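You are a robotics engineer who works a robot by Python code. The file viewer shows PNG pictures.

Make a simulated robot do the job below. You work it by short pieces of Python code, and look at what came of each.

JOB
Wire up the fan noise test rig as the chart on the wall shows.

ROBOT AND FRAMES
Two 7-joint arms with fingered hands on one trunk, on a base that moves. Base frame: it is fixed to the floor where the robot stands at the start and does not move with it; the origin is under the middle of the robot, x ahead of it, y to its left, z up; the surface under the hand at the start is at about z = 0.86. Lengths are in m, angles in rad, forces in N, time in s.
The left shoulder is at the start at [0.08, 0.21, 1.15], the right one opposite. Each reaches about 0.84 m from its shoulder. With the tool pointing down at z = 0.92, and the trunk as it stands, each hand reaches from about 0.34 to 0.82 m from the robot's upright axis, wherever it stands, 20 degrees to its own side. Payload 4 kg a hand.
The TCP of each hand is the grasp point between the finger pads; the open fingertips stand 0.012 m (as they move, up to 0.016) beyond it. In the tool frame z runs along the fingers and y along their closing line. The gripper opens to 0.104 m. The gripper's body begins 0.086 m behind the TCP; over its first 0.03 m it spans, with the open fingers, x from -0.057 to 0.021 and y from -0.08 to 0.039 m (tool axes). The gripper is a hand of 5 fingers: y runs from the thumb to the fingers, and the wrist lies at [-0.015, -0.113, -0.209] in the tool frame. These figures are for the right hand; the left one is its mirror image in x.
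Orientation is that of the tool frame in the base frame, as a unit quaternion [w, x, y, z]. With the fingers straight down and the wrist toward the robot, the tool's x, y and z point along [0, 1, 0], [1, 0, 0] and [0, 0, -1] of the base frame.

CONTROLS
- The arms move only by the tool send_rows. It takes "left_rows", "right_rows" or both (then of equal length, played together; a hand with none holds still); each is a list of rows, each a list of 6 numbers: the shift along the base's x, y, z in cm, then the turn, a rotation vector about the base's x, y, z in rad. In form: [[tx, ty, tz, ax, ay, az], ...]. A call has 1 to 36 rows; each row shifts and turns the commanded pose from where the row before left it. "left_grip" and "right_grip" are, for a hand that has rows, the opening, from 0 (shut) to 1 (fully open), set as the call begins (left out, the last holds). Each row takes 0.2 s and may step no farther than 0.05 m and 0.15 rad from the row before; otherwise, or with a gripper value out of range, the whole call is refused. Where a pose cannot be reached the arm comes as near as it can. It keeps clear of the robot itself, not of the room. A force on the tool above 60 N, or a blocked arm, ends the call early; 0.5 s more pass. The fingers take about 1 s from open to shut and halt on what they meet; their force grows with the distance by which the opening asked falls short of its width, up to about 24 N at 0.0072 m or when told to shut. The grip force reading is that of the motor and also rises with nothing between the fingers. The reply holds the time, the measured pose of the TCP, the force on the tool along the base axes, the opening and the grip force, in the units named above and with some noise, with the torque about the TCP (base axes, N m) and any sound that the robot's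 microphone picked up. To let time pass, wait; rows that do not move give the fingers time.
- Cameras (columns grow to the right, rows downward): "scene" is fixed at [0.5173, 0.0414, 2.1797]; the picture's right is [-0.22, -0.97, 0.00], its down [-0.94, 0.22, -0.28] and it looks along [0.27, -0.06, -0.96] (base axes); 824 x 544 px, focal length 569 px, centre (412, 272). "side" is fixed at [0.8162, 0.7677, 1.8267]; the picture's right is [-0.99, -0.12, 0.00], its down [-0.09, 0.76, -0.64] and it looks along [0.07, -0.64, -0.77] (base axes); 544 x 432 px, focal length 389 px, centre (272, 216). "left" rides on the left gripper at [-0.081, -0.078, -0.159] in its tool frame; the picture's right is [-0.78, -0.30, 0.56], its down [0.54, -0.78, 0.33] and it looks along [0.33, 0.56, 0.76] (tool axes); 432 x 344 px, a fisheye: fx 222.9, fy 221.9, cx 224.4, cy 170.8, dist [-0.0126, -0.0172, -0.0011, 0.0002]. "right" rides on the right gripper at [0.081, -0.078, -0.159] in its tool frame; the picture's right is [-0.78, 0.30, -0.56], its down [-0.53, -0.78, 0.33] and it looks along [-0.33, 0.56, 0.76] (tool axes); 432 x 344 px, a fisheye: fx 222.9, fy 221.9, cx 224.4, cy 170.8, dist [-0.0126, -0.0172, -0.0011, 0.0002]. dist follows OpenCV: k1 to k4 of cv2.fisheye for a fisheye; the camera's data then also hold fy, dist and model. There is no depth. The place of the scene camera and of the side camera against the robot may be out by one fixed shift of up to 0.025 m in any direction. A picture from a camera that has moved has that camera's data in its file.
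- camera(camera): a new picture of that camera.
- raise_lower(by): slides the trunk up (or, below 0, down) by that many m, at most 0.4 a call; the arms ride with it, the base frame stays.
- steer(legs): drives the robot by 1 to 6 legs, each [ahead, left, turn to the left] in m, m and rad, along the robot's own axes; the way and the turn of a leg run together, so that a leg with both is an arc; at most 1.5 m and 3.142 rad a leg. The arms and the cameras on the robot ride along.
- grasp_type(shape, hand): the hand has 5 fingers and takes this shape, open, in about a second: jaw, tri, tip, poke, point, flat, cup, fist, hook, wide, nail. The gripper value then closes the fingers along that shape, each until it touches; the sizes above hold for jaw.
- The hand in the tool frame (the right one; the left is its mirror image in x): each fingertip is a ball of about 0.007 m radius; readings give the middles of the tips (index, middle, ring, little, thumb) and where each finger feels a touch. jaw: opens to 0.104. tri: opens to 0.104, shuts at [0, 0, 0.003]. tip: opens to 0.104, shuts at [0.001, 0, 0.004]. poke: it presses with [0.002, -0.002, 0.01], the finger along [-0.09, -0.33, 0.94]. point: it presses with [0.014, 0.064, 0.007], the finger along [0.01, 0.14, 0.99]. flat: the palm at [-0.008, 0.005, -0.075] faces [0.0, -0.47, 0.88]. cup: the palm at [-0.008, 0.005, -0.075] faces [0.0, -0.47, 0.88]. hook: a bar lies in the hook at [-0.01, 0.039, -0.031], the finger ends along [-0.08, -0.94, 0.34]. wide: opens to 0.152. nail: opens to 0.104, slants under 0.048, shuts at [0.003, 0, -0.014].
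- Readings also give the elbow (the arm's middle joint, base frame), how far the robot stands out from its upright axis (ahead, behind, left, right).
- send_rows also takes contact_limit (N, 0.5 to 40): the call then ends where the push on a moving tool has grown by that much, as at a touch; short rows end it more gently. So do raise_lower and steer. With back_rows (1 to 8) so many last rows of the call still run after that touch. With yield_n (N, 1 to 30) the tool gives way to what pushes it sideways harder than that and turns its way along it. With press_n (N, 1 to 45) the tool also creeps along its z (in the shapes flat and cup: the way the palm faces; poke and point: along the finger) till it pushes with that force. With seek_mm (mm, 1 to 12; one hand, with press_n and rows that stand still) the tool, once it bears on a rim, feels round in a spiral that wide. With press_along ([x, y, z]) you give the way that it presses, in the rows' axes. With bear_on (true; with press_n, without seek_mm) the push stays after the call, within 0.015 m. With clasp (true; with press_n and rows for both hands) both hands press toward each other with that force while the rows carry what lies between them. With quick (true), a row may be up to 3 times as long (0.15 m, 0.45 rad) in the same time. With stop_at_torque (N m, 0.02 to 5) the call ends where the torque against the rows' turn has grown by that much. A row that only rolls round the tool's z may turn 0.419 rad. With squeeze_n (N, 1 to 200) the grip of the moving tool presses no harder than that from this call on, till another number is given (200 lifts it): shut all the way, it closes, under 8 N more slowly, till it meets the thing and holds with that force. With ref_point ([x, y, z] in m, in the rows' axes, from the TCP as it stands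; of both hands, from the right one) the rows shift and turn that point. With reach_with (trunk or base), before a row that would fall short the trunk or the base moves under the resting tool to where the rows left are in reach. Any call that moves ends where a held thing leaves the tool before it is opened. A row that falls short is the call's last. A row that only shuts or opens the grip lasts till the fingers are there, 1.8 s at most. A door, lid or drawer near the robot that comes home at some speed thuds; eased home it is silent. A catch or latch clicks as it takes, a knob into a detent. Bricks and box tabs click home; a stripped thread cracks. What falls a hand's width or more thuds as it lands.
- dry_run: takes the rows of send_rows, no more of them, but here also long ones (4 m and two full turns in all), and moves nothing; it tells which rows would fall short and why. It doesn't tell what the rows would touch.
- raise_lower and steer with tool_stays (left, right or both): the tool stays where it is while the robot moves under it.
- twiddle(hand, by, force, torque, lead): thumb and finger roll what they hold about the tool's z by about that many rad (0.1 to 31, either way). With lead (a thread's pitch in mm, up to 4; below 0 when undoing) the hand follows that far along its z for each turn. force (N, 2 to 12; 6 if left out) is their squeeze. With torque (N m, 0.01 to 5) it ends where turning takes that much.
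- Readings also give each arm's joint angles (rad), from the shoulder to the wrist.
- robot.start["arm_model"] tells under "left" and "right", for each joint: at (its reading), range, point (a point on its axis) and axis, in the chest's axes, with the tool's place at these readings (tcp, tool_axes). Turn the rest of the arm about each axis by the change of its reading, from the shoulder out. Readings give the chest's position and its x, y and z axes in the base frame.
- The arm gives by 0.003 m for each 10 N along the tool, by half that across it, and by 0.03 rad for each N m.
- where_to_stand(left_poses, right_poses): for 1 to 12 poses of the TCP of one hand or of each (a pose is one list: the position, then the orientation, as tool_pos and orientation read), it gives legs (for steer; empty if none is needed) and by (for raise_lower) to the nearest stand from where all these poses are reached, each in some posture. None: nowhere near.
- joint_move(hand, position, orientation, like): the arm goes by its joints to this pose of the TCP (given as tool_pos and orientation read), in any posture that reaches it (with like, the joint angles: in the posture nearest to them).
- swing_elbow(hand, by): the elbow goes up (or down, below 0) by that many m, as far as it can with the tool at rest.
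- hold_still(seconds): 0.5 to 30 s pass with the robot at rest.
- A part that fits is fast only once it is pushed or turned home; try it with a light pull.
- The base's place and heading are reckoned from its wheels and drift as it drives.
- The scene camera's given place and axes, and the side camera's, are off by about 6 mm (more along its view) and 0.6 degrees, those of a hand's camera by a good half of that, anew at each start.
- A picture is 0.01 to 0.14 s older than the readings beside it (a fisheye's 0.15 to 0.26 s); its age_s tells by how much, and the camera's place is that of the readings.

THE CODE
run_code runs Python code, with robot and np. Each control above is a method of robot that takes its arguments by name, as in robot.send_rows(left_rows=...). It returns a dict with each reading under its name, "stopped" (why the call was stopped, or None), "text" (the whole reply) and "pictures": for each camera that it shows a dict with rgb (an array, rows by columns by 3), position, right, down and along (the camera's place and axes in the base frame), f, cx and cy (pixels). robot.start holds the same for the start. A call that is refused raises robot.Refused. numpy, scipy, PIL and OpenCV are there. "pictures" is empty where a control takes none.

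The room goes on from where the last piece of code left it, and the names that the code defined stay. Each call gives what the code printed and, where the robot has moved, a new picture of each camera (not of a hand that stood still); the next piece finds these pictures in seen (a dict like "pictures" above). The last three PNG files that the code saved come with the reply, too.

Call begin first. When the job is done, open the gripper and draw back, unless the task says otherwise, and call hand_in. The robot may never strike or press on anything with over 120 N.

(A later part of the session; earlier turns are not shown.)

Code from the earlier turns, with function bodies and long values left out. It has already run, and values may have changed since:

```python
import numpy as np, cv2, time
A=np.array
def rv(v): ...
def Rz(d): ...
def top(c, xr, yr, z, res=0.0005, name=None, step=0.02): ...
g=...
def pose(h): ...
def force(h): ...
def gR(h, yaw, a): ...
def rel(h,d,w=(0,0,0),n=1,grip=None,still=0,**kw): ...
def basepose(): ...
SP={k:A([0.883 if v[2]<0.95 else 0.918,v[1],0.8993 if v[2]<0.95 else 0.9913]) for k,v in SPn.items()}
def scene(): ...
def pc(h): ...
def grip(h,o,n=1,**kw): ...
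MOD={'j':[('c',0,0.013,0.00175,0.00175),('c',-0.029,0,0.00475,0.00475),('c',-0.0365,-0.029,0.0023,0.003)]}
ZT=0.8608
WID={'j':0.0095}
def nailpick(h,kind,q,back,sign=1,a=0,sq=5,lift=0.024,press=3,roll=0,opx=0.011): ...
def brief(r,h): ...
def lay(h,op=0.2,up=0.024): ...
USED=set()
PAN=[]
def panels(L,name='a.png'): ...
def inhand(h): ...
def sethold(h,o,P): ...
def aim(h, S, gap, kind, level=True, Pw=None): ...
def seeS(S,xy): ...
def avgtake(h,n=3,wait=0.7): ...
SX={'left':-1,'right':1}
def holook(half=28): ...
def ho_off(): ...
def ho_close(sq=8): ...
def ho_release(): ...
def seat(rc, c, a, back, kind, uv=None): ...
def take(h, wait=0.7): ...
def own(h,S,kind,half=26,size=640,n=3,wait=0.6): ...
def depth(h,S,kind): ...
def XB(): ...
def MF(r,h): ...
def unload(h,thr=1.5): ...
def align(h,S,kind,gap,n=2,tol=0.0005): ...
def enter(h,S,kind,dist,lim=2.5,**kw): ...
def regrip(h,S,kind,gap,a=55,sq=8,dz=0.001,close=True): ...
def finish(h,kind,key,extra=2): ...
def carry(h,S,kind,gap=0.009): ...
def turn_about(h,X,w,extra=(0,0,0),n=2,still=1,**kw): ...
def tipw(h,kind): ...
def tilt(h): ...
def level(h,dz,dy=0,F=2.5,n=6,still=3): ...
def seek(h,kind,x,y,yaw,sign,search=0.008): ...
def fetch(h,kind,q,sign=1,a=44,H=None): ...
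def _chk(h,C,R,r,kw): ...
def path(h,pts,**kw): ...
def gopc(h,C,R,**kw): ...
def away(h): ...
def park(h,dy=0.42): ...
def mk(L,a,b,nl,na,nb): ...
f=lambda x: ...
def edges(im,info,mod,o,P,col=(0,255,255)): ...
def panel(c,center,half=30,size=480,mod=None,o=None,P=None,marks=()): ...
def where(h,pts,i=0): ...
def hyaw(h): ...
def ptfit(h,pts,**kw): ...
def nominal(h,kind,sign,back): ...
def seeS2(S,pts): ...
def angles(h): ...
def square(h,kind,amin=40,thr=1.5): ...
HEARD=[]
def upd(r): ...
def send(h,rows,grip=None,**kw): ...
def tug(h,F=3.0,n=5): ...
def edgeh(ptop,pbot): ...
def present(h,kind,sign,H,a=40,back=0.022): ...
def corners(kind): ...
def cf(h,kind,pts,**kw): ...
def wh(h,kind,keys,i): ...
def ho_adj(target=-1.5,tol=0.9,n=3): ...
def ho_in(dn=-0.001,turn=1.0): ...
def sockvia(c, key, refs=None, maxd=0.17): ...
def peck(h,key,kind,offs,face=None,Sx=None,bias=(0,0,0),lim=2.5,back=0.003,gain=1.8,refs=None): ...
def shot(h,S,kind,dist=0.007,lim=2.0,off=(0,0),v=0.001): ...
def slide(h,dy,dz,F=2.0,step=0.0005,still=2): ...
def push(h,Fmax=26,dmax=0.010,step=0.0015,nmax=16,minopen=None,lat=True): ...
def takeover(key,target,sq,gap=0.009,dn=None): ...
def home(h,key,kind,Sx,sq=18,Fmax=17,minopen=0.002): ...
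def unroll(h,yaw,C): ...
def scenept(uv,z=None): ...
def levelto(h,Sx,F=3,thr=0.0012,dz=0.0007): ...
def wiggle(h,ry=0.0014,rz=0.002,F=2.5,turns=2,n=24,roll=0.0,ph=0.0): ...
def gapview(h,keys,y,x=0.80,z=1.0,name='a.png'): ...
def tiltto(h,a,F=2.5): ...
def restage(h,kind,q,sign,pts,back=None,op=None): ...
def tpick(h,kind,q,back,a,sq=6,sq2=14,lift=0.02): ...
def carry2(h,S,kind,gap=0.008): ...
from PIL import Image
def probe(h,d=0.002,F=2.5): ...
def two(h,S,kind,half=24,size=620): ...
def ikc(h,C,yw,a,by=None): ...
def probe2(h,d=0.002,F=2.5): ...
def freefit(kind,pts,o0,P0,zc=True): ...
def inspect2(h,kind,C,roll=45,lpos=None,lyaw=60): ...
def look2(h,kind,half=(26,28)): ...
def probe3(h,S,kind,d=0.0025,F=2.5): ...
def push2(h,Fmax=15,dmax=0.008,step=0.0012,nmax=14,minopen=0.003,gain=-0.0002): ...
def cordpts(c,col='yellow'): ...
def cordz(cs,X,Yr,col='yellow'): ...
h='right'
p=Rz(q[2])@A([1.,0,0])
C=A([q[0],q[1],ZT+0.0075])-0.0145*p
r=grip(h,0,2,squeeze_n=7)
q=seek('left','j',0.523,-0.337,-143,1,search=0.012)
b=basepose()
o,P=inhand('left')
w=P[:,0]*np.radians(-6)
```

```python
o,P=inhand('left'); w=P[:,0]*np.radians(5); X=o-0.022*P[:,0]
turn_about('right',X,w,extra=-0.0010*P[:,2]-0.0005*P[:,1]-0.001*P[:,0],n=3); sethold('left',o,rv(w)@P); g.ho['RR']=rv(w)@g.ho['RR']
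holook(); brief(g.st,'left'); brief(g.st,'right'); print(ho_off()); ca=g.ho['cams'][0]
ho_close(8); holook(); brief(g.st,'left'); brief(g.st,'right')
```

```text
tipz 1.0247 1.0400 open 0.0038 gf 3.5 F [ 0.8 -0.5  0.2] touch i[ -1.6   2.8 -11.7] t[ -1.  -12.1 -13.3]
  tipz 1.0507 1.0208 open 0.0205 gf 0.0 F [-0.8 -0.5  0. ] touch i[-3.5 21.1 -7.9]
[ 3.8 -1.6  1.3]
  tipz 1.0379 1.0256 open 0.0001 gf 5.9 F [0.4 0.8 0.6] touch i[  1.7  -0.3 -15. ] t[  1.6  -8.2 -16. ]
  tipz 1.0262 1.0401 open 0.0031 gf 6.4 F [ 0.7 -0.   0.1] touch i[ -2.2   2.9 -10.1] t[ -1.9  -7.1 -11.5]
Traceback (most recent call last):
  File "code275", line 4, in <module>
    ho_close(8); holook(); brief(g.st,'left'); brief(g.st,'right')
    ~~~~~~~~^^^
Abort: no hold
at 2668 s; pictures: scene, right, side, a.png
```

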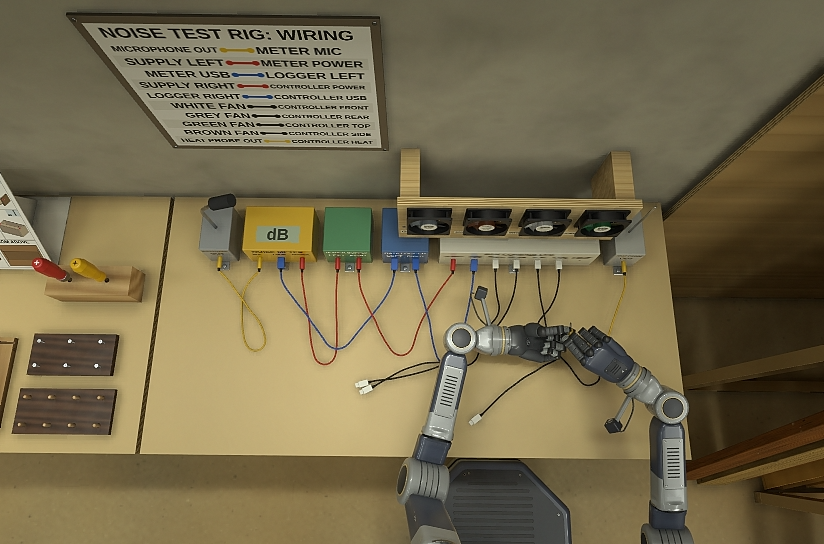

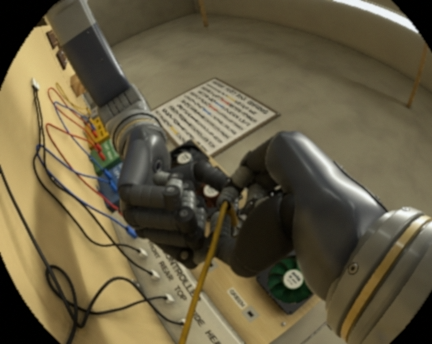

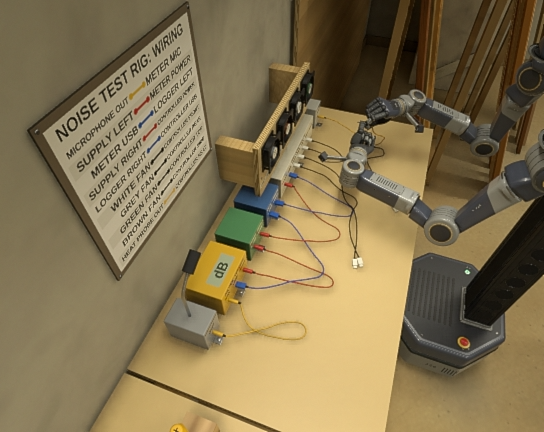

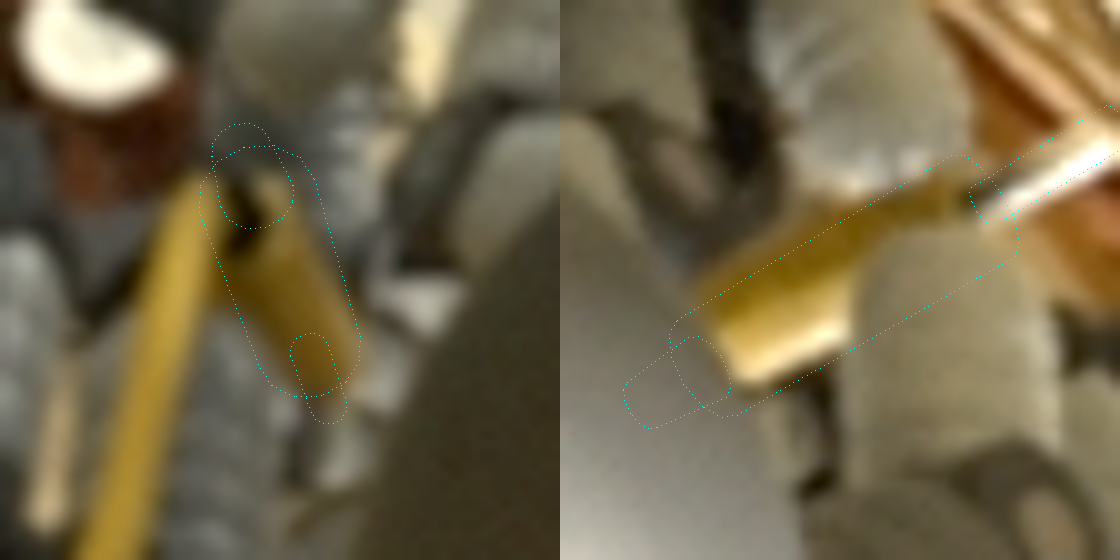

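```python
holook(); cb=g.ho['cams'][0]
r=grip('right',(WID['j']+0.012)/0.104,3); o,P=inhand('left'); rel('right',0.002*P[:,2]+0.002*P[:,0],n=2)
holook(); brief(g.st,'left'); brief(g.st,'right'); print(ho_off())
for i in range(len(PAN)): where('left',[0.013,0,-0.029,-0.0365],i)
```

```text
tipz 1.0252 1.0407 open 0.0042 gf 8.0 F [0.2 0.3 0. ] touch i[ -3.3   2.  -10.7] t[ -2.6  -8.4 -11.7]
  tipz 1.0507 1.0226 open 0.0219 gf 0.1 F [-0.9  0.5  0.5] touch i[-1.8 14.5 -7.9]
[ 0.9 -0.5 -0.9]
0.013 [336. 420.]
0 [315. 361.]
-0.029 [259. 201.]
-0.0365 [242. 152.]
0.013 [1118.  125.]
0 [984. 206.]
-0.029 [707. 368.]
-0.0365 [642. 405.]
at 2672 s; pictures: scene, right, side, a.png
```

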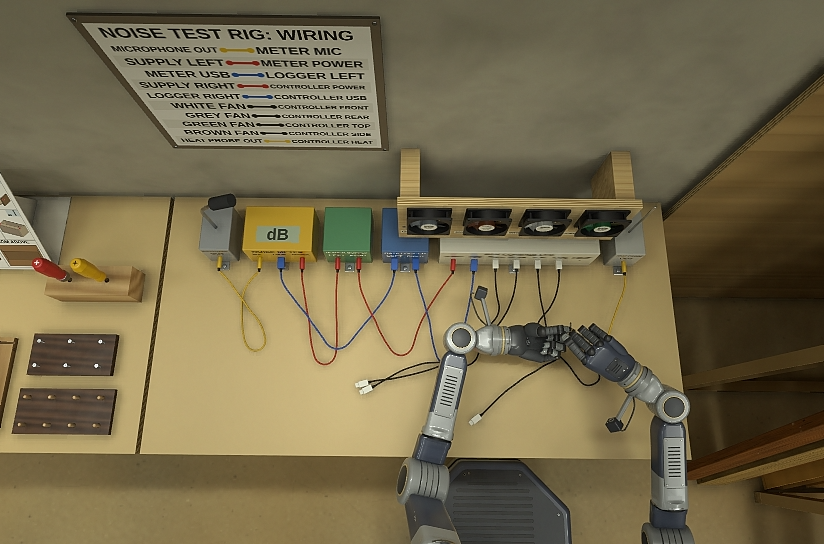

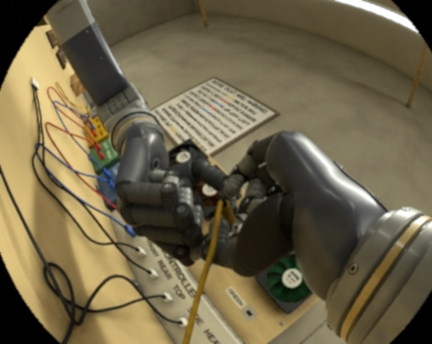

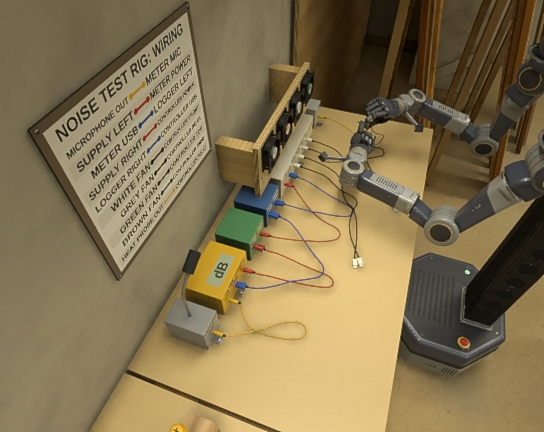

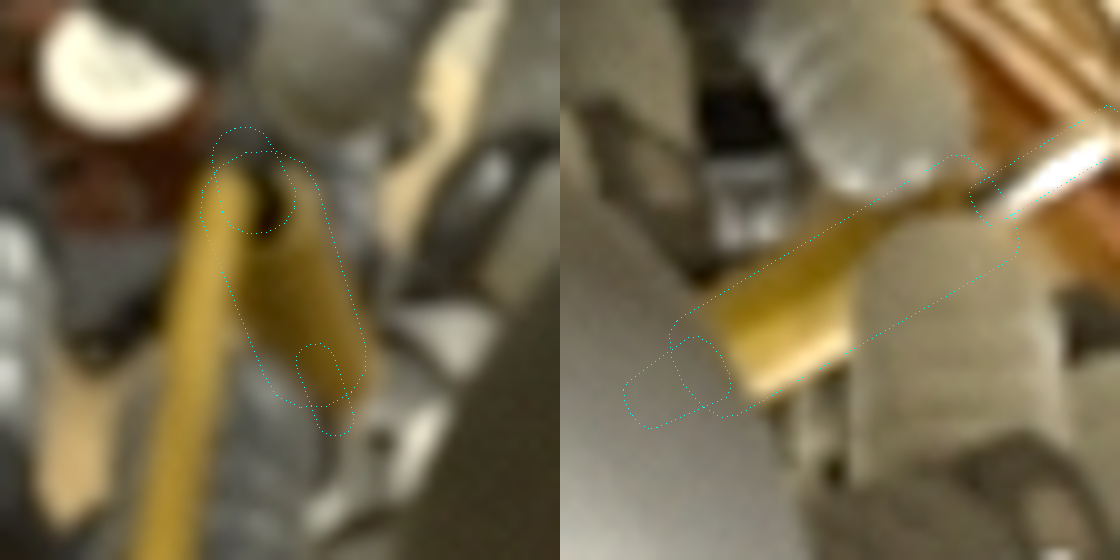

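```python
ho_close(8); holook(); brief(g.st,'left'); brief(g.st,'right')
for i in range(len(PAN)): where('left',[0.013,0,-0.029,-0.0365],i)
```

```text
tipz 1.0402 1.0256 open 0.0024 gf 8.1 F [-1.2 -0.   0.1] touch i[  3.4   2.2 -13.6] t[  3.4  -7.9 -14.2]
  tipz 1.0253 1.0405 open 0.0042 gf 8.1 F [0.1 1.2 0.8] touch i[ -3.5   2.3 -10.5] t[ -2.1  -7.3 -11.7]
  tipz 1.0253 1.0405 open 0.0042 gf 8.0 F [ 0.8  0.6 -0.3] touch i[ -3.1   1.3 -11.2] t[ -2.2  -6.8 -11.9]
  tipz 1.0399 1.0256 open 0.0022 gf 7.4 F [-0.2 -1.   0.1] touch i[  4.5   2.  -14.5] t[  2.3  -7.5 -15.1]
0.013 [326. 418.]
0 [305. 358.]
-0.029 [249. 198.]
-0.0365 [232. 148.]
0.013 [1118.  125.]
0 [984. 206.]
-0.029 [707. 368.]
-0.0365 [642. 405.]
at 2675 s; pictures: scene, right, side, a.png
```

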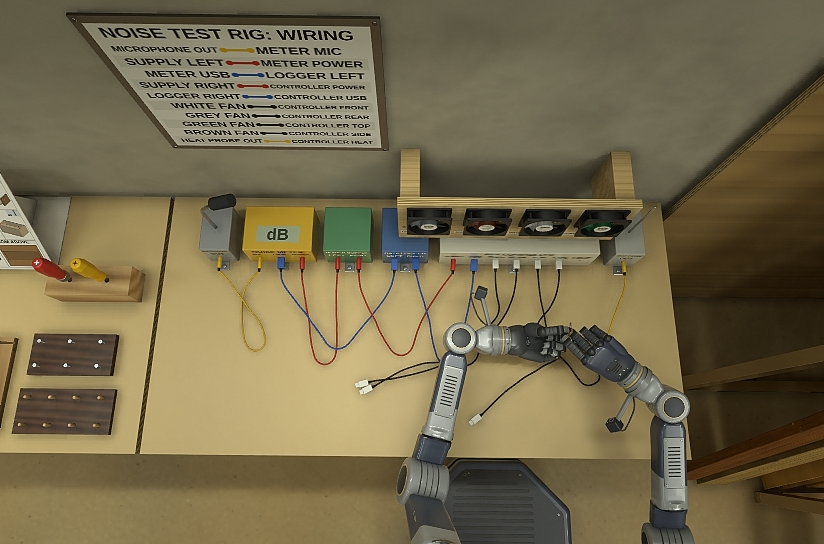

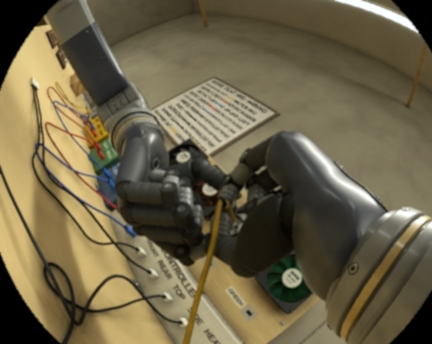

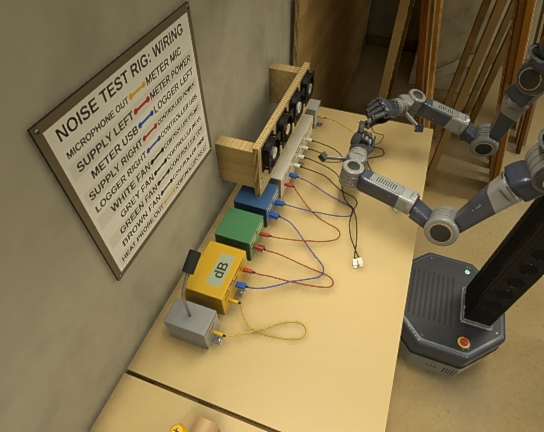

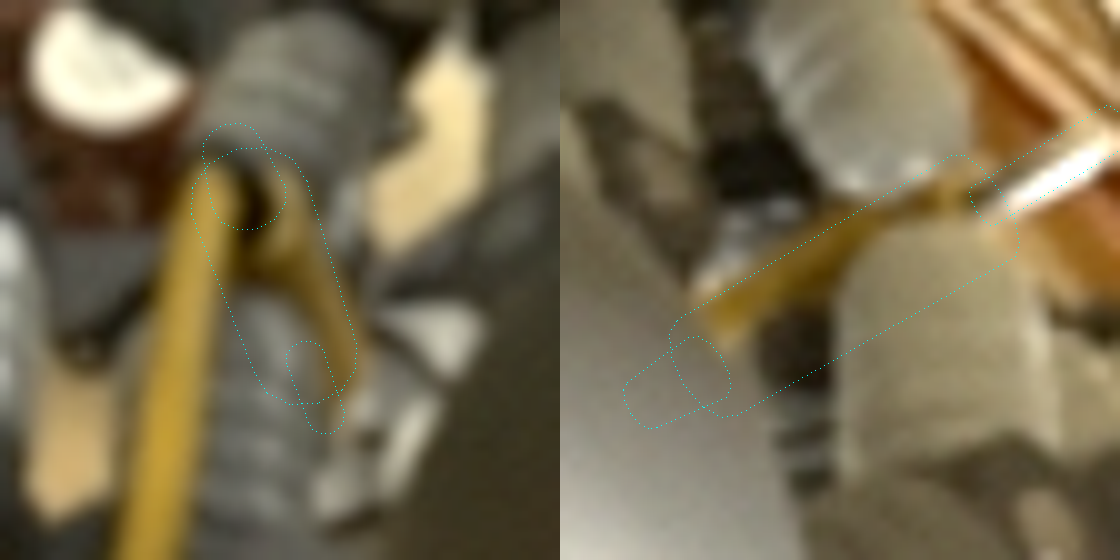

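```python
r=grip('right',(WID['j']+0.011)/0.104,3); o,P=inhand('left'); p0=pc('right'); rel('right',0.0009*P[:,2]+0.0006*P[:,0],n=1,still=2); print((P.T@(pc('right')-p0)*1e3).round(1),ho_off())
ho_close(8); holook(); brief(g.st,'left'); brief(g.st,'right')
```

```text
[ 0.8  0.7 -1.3] [ 0.5 -1.5 -0.1]
  tipz 1.0410 1.0258 open 0.0035 gf 7.9 F [-0.3 -1.2 -0.4] touch i[  3.4   2.1 -14.2] t[  3.   -7.7 -14.3]
  tipz 1.0257 1.0402 open 0.0038 gf 3.4 F [0.3 1.  1. ] touch i[ -1.8   1.7 -10.2] t[ -1.7  -6.9 -10.6]
  tipz 1.0256 1.0401 open 0.0038 gf 4.0 F [0.4 0.7 1.4] touch i[ -1.9   1.7 -10.2] t[ -1.3  -6.6 -11.4]
  tipz 1.0410 1.0258 open 0.0034 gf 8.0 F [-0.1 -1.6  0. ] touch i[  4.2   1.5 -13.4] t[  4.5  -7.6 -15.2]
at 2680 s; pictures: scene, side, a.png
```

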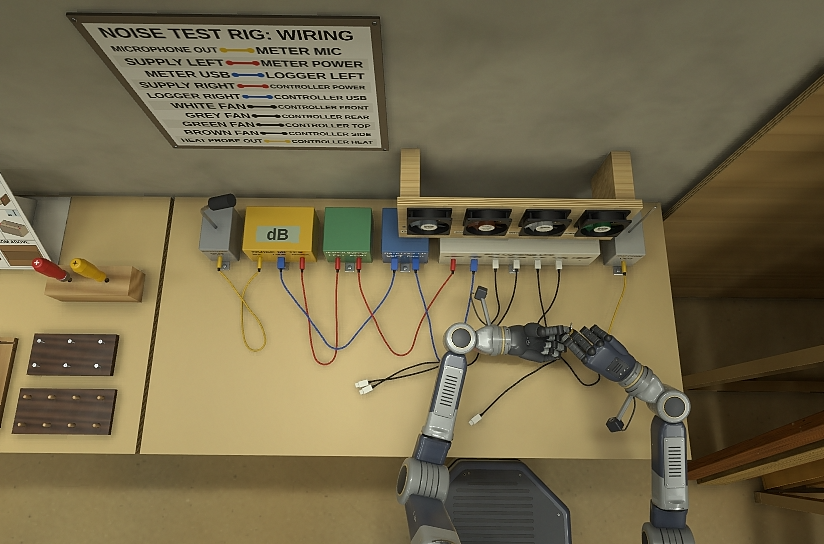

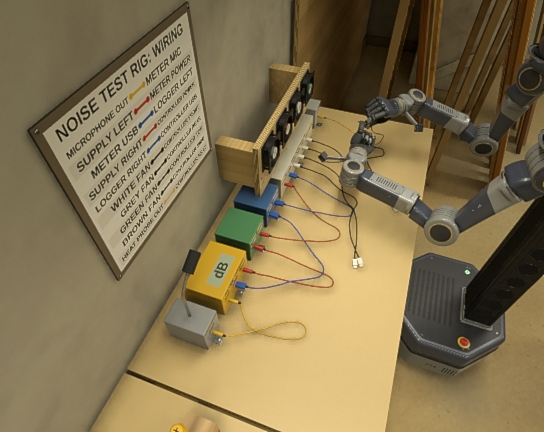

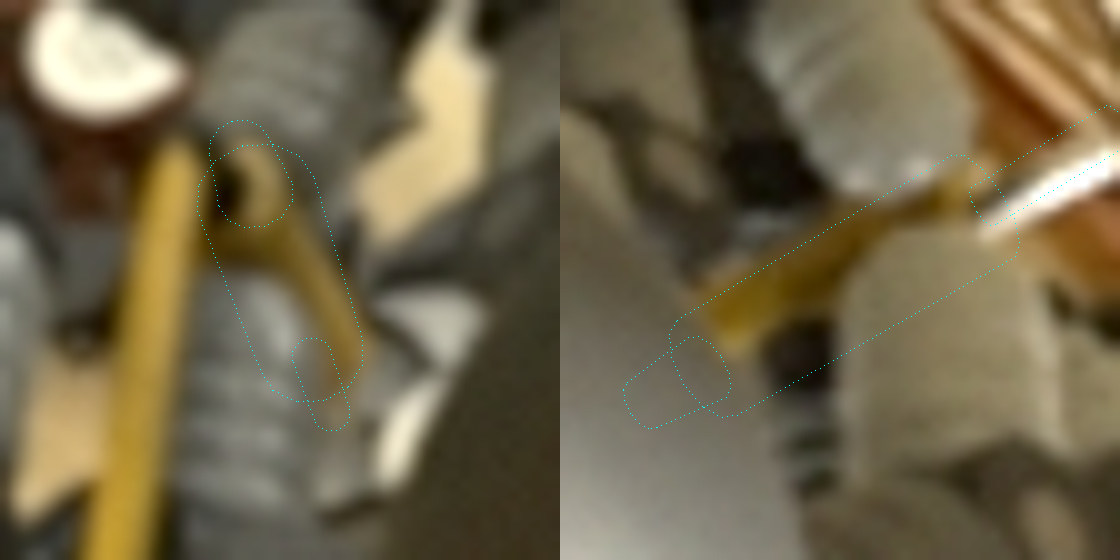

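```python
ho_release(); h='right'
cr,cl=look2(h,'j',half=(26,34)); brief(g.st,h)
for i in (0,1): where(h,[0.013,0,-0.029,-0.0365],i)
```

```text
tipz 1.0413 1.0259 open 0.0037 gf 8.1 F [ 0.6 -0.3 -1.1] touch i[  2.8   1.9 -13.4] t[  3.2  -7.8 -15.4]
  tipz 1.0405 1.0248 open 0.0035 gf 7.6 F [0.1 0.1 0.7] touch i[  2.9   2.3 -12.8] t[  2.9  -8.4 -14.5]
0.013 [356. 435.]
0 [331. 365.]
-0.029 [263. 174.]
-0.0365 [242. 116.]
0.013 [1109.  221.]
0 [1002.  283.]
-0.029 [778. 407.]
-0.0365 [724. 436.]
at 2685 s; pictures: scene, left, side, a.png
```

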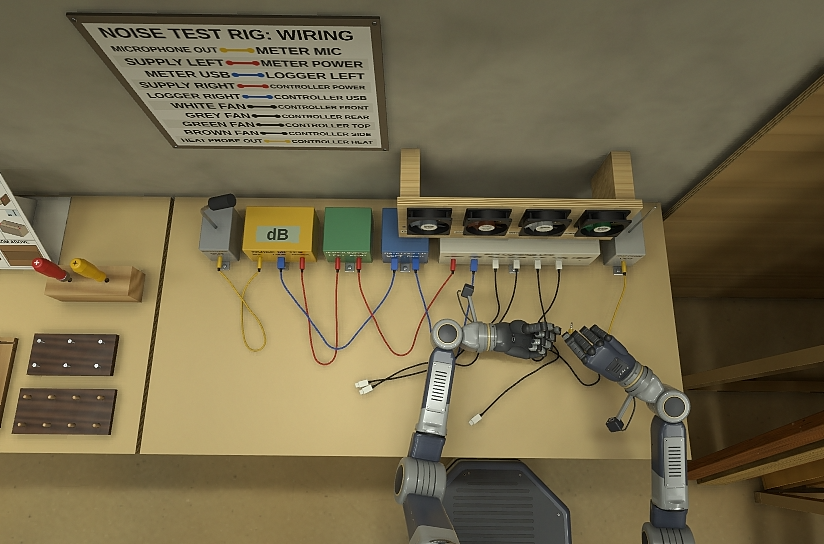

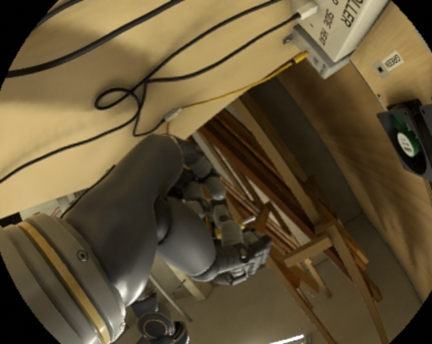

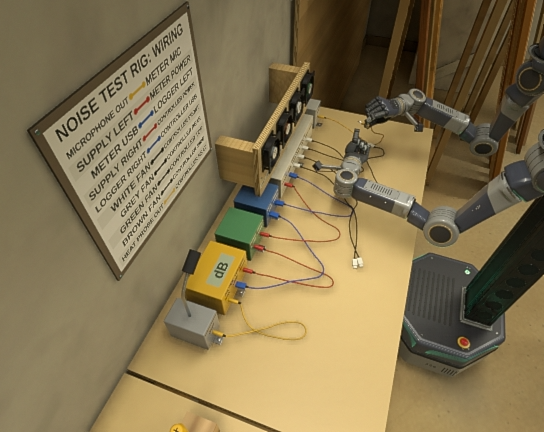

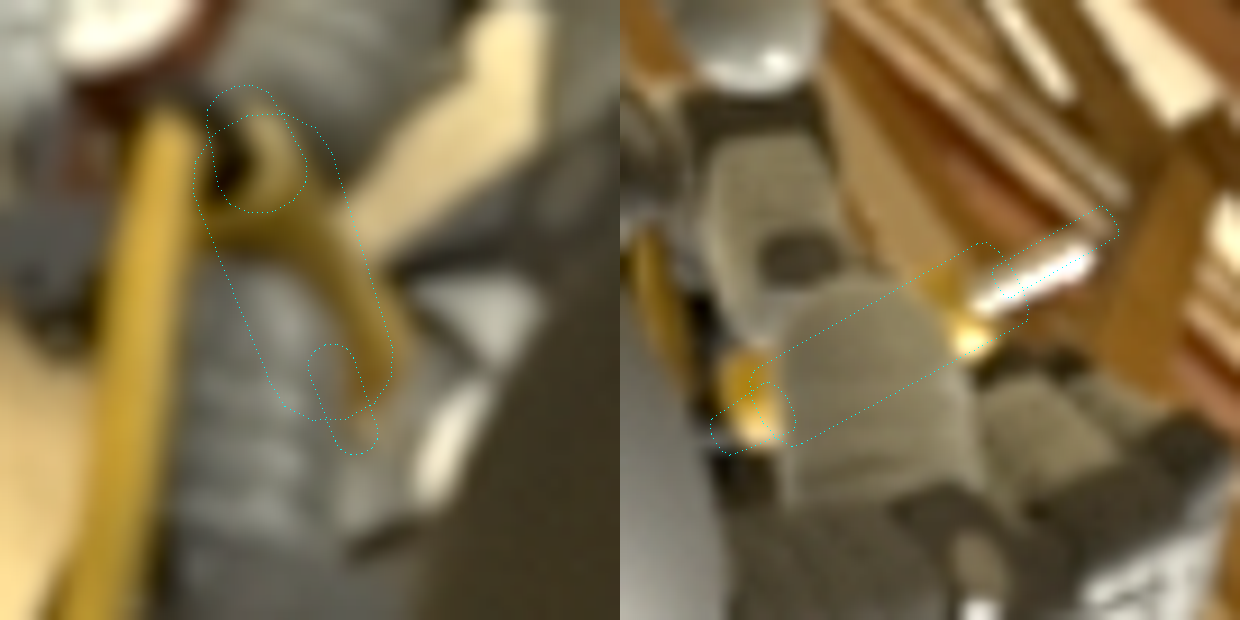

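```python
ptfit(h,[(-0.029,(238,168)),(0,(348,360)),(0.013,(1092,254)),(0,(972,304)),(-0.029,(738,408))],sp=(0.003,0.002,0.003))
o,P=inhand(h); print('pinch in plug',(P.T@(pc(h)-o)*1e3).round(1))
gv='left'; gopc(gv,pc(gv)+[-0.10,-0.14*SX[gv],0.07],pose(gv)[1],step=0.04)
S=SP['cHEAT']; Ct,Rt=aim(h,S,0.009,'j'); print('tilt',np.degrees(np.arcsin(Rt[0,2])))
co=carry(h,S,'j',gap=0.011); print(tilt(h))
where(h,[0.013,0,-0.029,-0.0365],0); where(h,[0.013,0],1)
```

```text
pt fit shift [-4.3 -1.7  0.3] pitch,yaw,roll [-5.5  3.   0. ] res px [-0.1 -0.   0.3 -0.7 -0.5 -0.4  0.4 -0.2  0.2 -0.2]
pinch in plug [-18.    3.5  -0.6]
low elbow [0.3257 0.1492 0.9374]
tilt 38.231789007725126
tip-socket mm [-10.2  -1.7   0.1]
  tipz 0.8981 0.8994 open 0.0037 gf 8.2 F [ 0.  -0.8 -0.4] touch i[  3.1   2.2 -14.4] t[  3.   -7.9 -14.9]
38.208686198157125
0.013 [394. 446.]
0 [350. 376.]
-0.029 [232. 185.]
-0.0365 [196. 127.]
0.013 [961. 325.]
0 [879. 195.]
at 2692 s; pictures: scene, right, left, side, a.png
```

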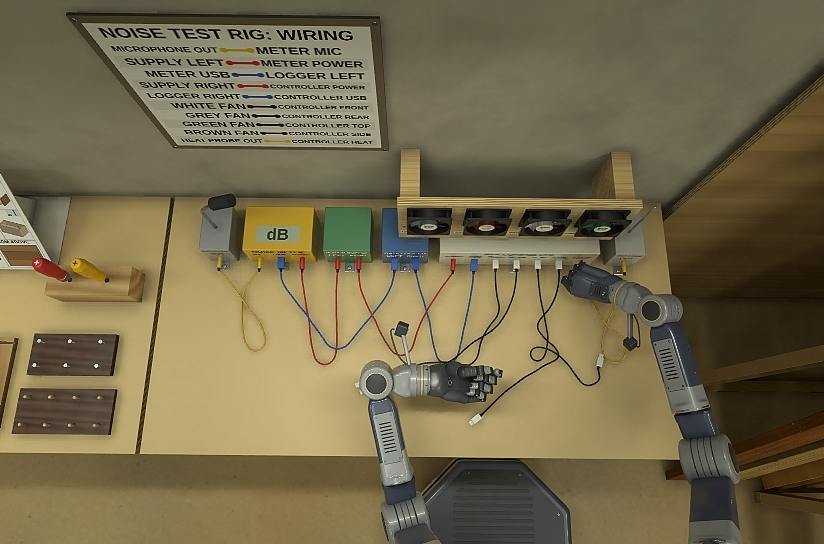

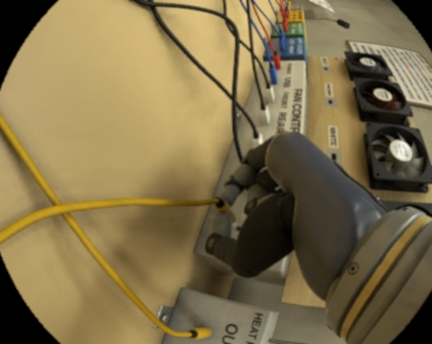

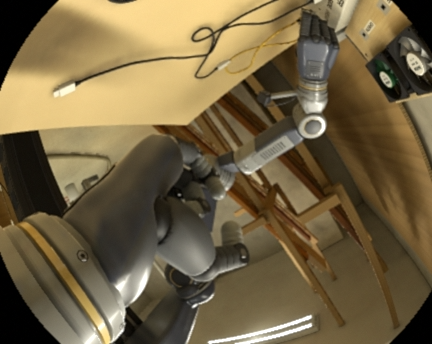

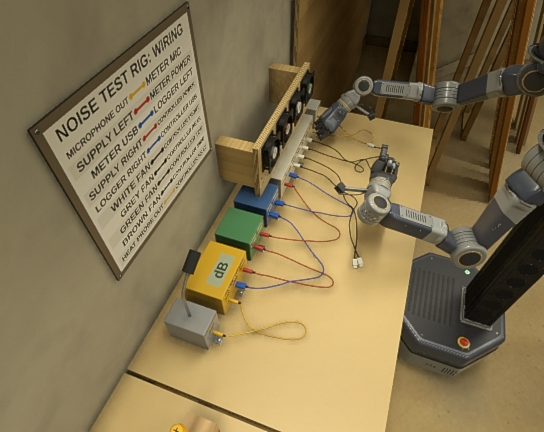

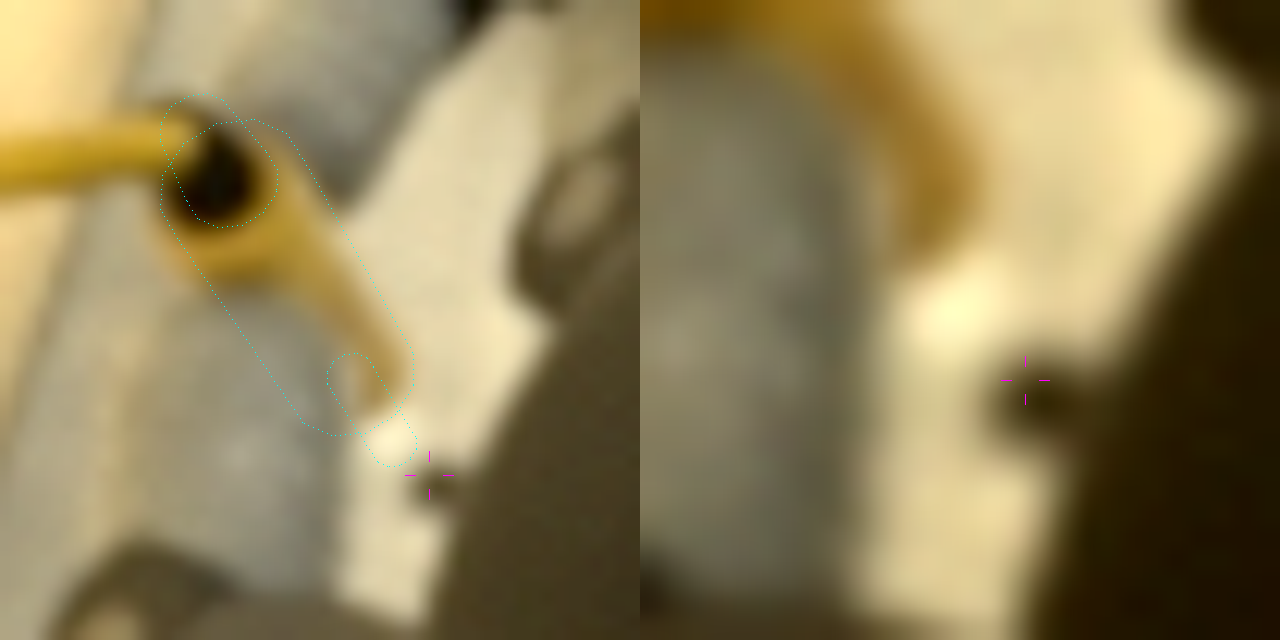

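```python
Sx=seeS(S,(1036,400))
ptfit(h,[(-0.029,(226,196)),(0.013,(956,322))],sp=(0.0005,0.0008,0.0008),sa=(3,3))
shot(h,Sx,'j',dist=0.007); slide(h,0,0,F=2.5,still=4); d=depth(h,Sx,'j'); print(d)
co=own(h,Sx,'j'); brief(g.st,h)
```

```text
socket seen off by [ 0.  -0.8  0.7]
pt fit shift [ 0.  -0.4 -0.2] pitch,yaw,roll [0.1 1.  0. ] res px [ 0.1 -0.1  0.  -0. ]
offset [-10.2  -0.8  -0.8]
depth [ 3.2  1.7 -1. ] F [ 0.6 -0.5 -0.1] touch pinch [-27.9   5.1  -1.3]
slide moved [ 2.3 -1.  -0.2] F [-1.9 -0.4  0. ] None
[ 5.5  0.7 -1.2]
tip-socket mm [ 5.5  0.6 -1.2]
  tipz 0.8975 0.8990 open 0.0037 gf 8.2 F [-2.4  0.5  0. ] touch i[  3.    1.6 -12.1] t[  3.4  -7.9 -14.7]
at 2697 s; pictures: scene, right, side, a.png
```

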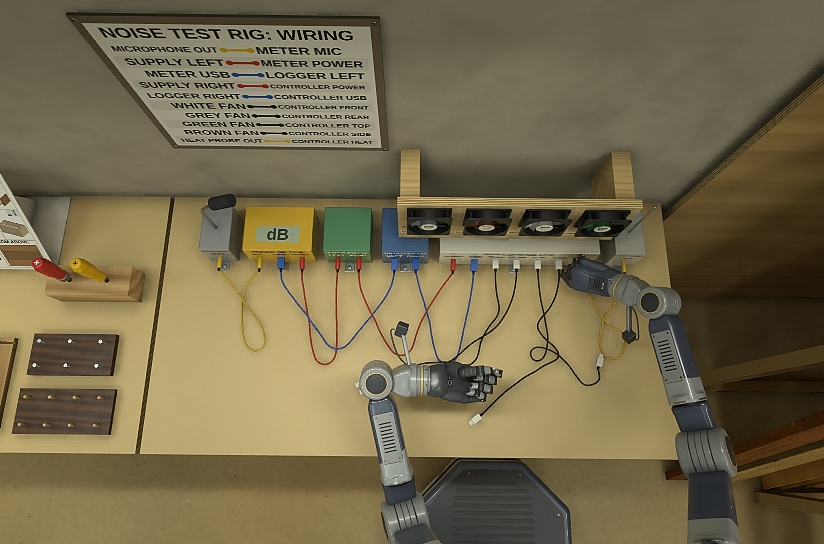

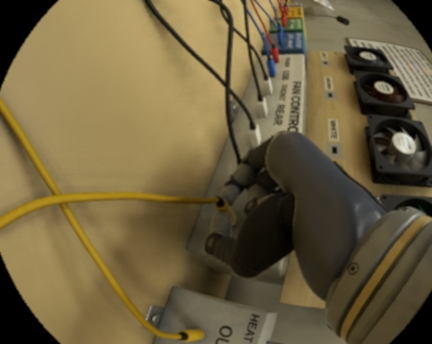

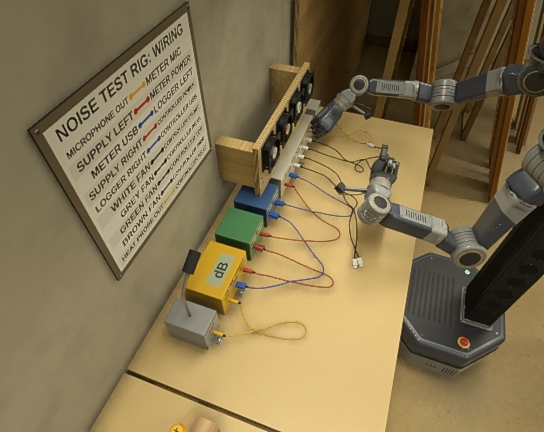

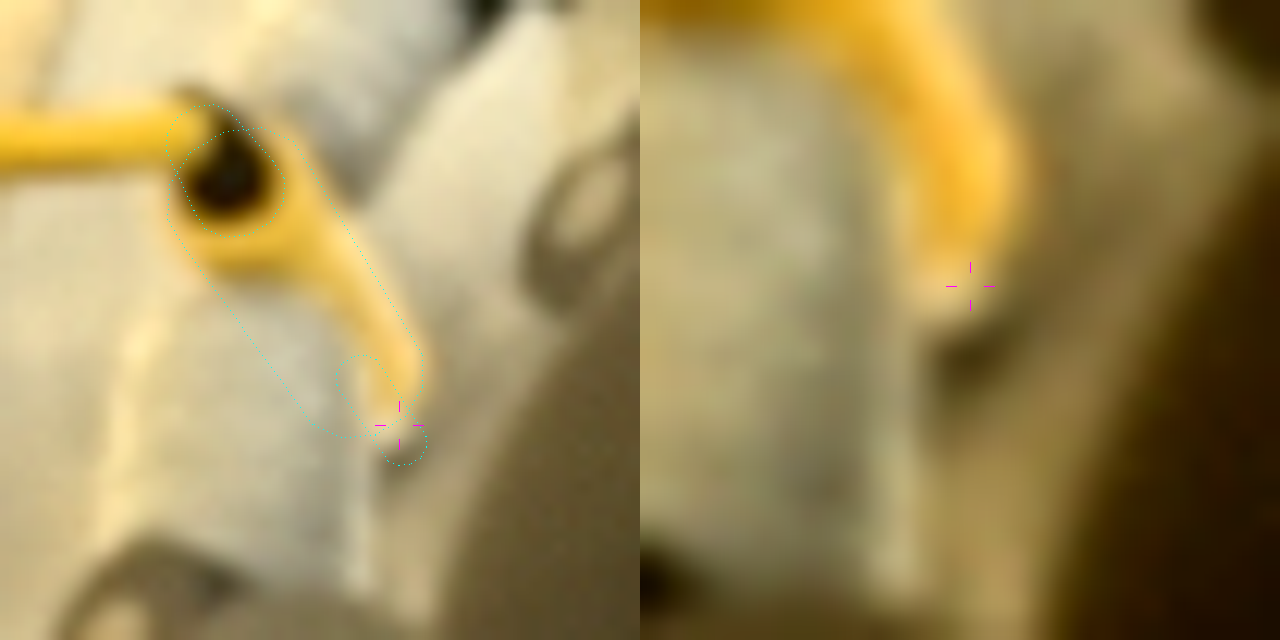

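```python
slide(h,-0.001,0.0008,F=3); tiltto(h,52,F=3); print(((pc(h)-Sx)*1e3).round(1),force(h).round(1))
slide(h,0,0,F=4.5,still=4); brief(g.st,h); print(((pc(h)-Sx)*1e3).round(1))
c=avgtake(h); o=Sx-[0.005,0,0]; panels([panel(c,o-[0.01,0,0],26,640,MOD['j'],o,np.eye(3),[Sx])])
```

```text
slide moved [0.  0.  0.4] F [-2.4 -0.1  0.5] None
[-24.6   4.5  -0.3] [-3.1  1.2  0. ]
slide moved [ 2.5  0.1 -0.2] F [-3.6  1.1  0.1] None
  tipz 0.8977 0.8998 open 0.0041 gf 7.6 F [-3.6  1.1  0.1] touch i[  2.8   1.6 -11.9] t[  3.1  -7.1 -15.2]
[-22.2   4.6  -0.5]
at 2703 s; pictures: scene, right, side, a.png
```

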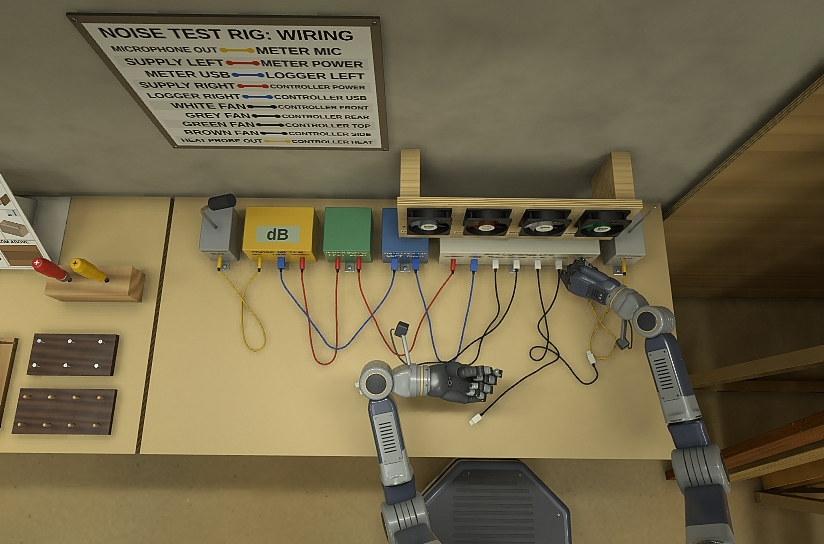

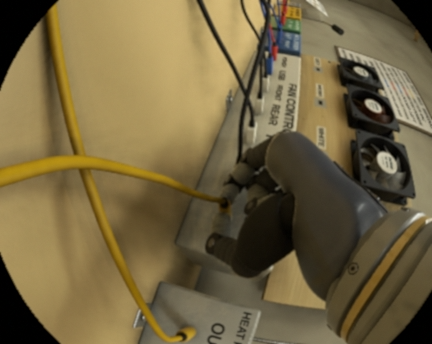

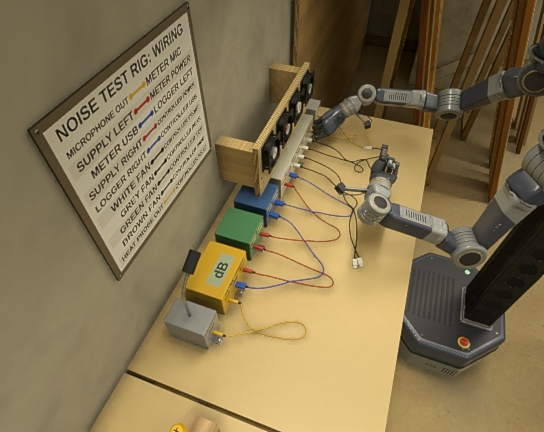

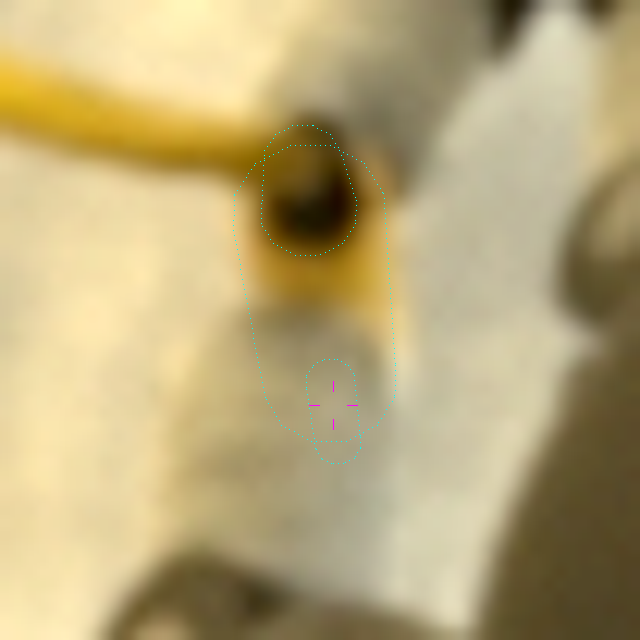

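```python
grip(h,0,1,squeeze_n=13); ok=push2(h,Fmax=12,dmax=0.006,nmax=8,minopen=0.002,gain=-0.0001); print(ok,((pc(h)-Sx)*1e3).round(1)); brief(g.st,h)
if not ok:
    unload(h); grip(h,(WID['j']+0.011)/0.104,3)
    c=regrip(h,Sx,'j',0.0045,close=False); brief(g.st,h); print(((pc(h)-Sx)*1e3).round(1))
```

```text
push mm:N 0.2:5(2.0,-0.2) 1.9:7(2.4,0.2) 3.0:9(1.6,-0.5) 3.9:8(1.6,0.0) 4.3:10(1.3,0.2) 7.1:9(0.4,0.0) | lat [-0.  0.] open 0.0046 
False [-16.1   4.7  -0.5]
  tipz 0.8987 0.8997 open 0.0046 gf 12.8 F [-8.2  0.4  0.1] touch i[  1.    1.8 -11.2] t[  1.8  -8.2 -13.5]
   >> heard: snap
  tipz 0.9006 0.9020 open 0.0219 gf 0.0 F [ 0.5  0.6 -1.1] touch i[  2.2  43.8 -21.4]
[-42.8   2.1   0.8]
at 2718 s; pictures: scene, right, side, a.png
```

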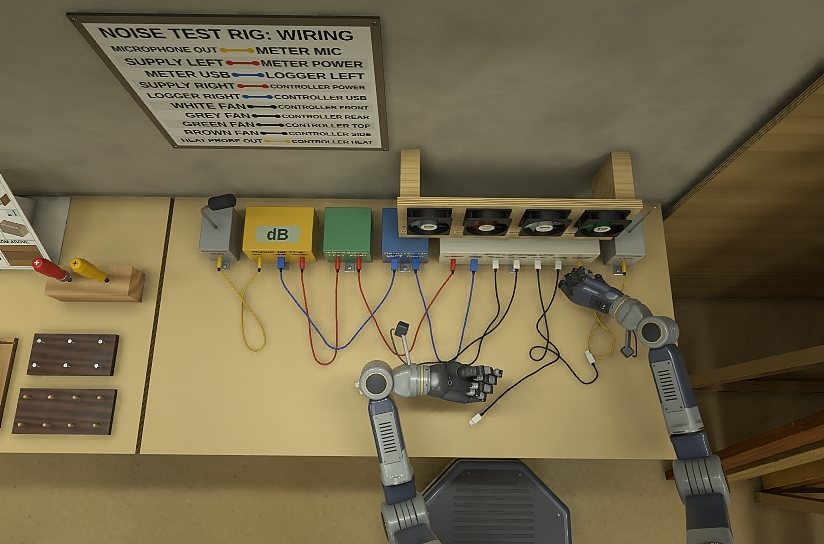

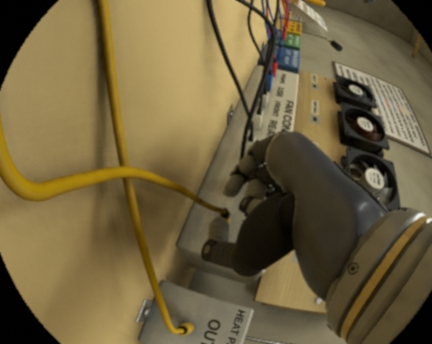

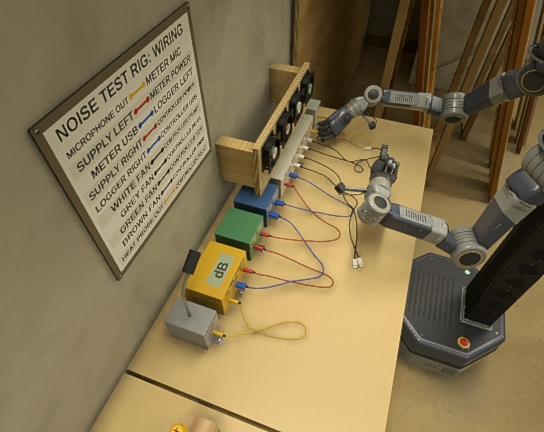

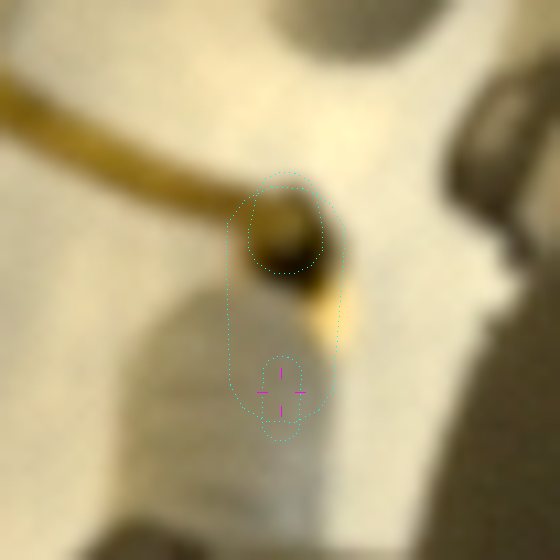

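```python
print(HEARD[-2:]); rel(h,[0.0045,0,0],n=2); r=grip(h,0,5,squeeze_n=9); brief(r,h); print(((pc(h)-Sx)*1e3).round(1))
ok=push(h,Fmax=12,dmax=0.008,nmax=10); print(ok,((pc(h)-Sx)*1e3).round(1)); brief(g.st,h)
unload(h); grip(h,(WID['j']+0.010)/0.104,3); r=rel(h,[-0.006,0,0.024],n=3); brief(r,h); r=rel(h,[-0.02,0,0.05],[0,np.radians(12),0],n=4); brief(r,h); USED.add('cHEAT')
```

```text
[(2440.5, 'heard: snap'), (2711.0, 'heard: snap')]
  tipz 0.8997 0.9025 open 0.0005 gf 4.4 F [-1.   1.6  0.4] touch i[ 0.4 -0.1 -8.4] t[  0.3  -5.6 -10.3]
[-39.    2.1   1.9]
push mm:N 2.2:3 1.7:7 1.7:8 3.0:11 4.8:11 3.8:12 4.1:16 | lat [-0.2 -2.6] [-0.9  0.2] open 0.0016 
False [-34.8   2.   -0.7]
  tipz 0.8960 0.9013 open 0.0016 gf 8.9 F [-16.9  -1.5   0.3] touch i[  2.2   0.9 -10.7] t[ -0.6  -3.8 -10.3]
  tipz 0.9255 0.9266 open 0.0205 gf 0.1 F [ 1.   0.2 -0.2] touch -
  tipz 0.9768 0.9780 open 0.0205 gf 0.1 F [0.2 0.4 0.2] touch -
at 2736 s; pictures: scene, right, side
```

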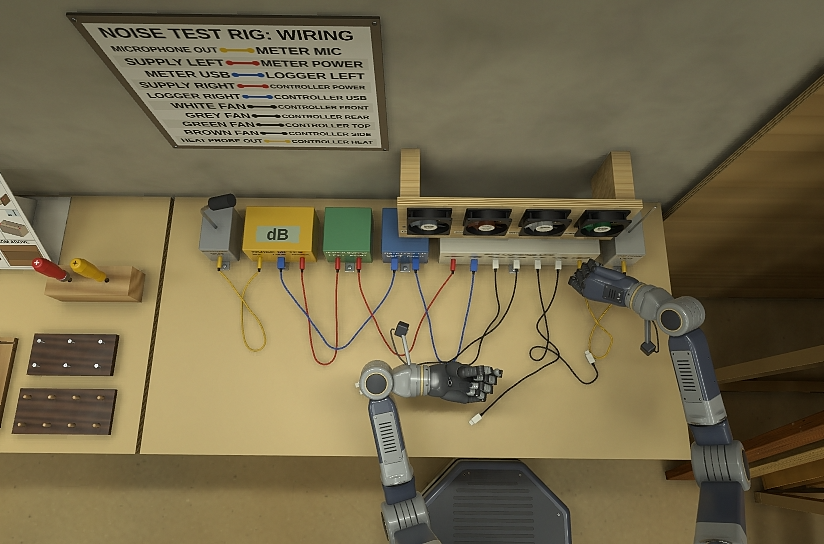

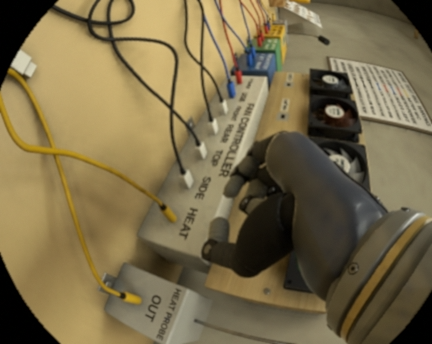

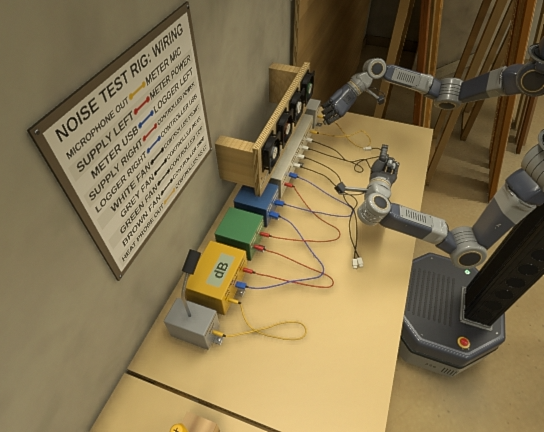

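```python
gopc(h,(0.72,-0.34,1.05),gR(h,-10,30),step=0.04); park('right',0.42)
unroll('left',70,(0.66,0.0,1.04)); ims=[]
for Ys in (-0.01,-0.13,-0.25):
    gopc('left',(0.785,Ys+0.085,0.985),gR('left',90,0),step=0.03); c=avgtake('left')
    top(c,(0.835,0.895),(Ys-0.125,Ys+0.075),0.903,res=0.00016,name='t.png',step=0.01); ims.append(Image.open('t.png').copy())
W=max(i.width for i in ims); M=Image.new('RGB',(W,sum(i.height for i in ims)))
y=0
for i in ims: M.paste(i,(0,y)); y+=i.height
M.save('a.png'); import os; os.remove('t.png')
```

```text
at 2751 s; pictures: scene, right, left, side, a.png
```

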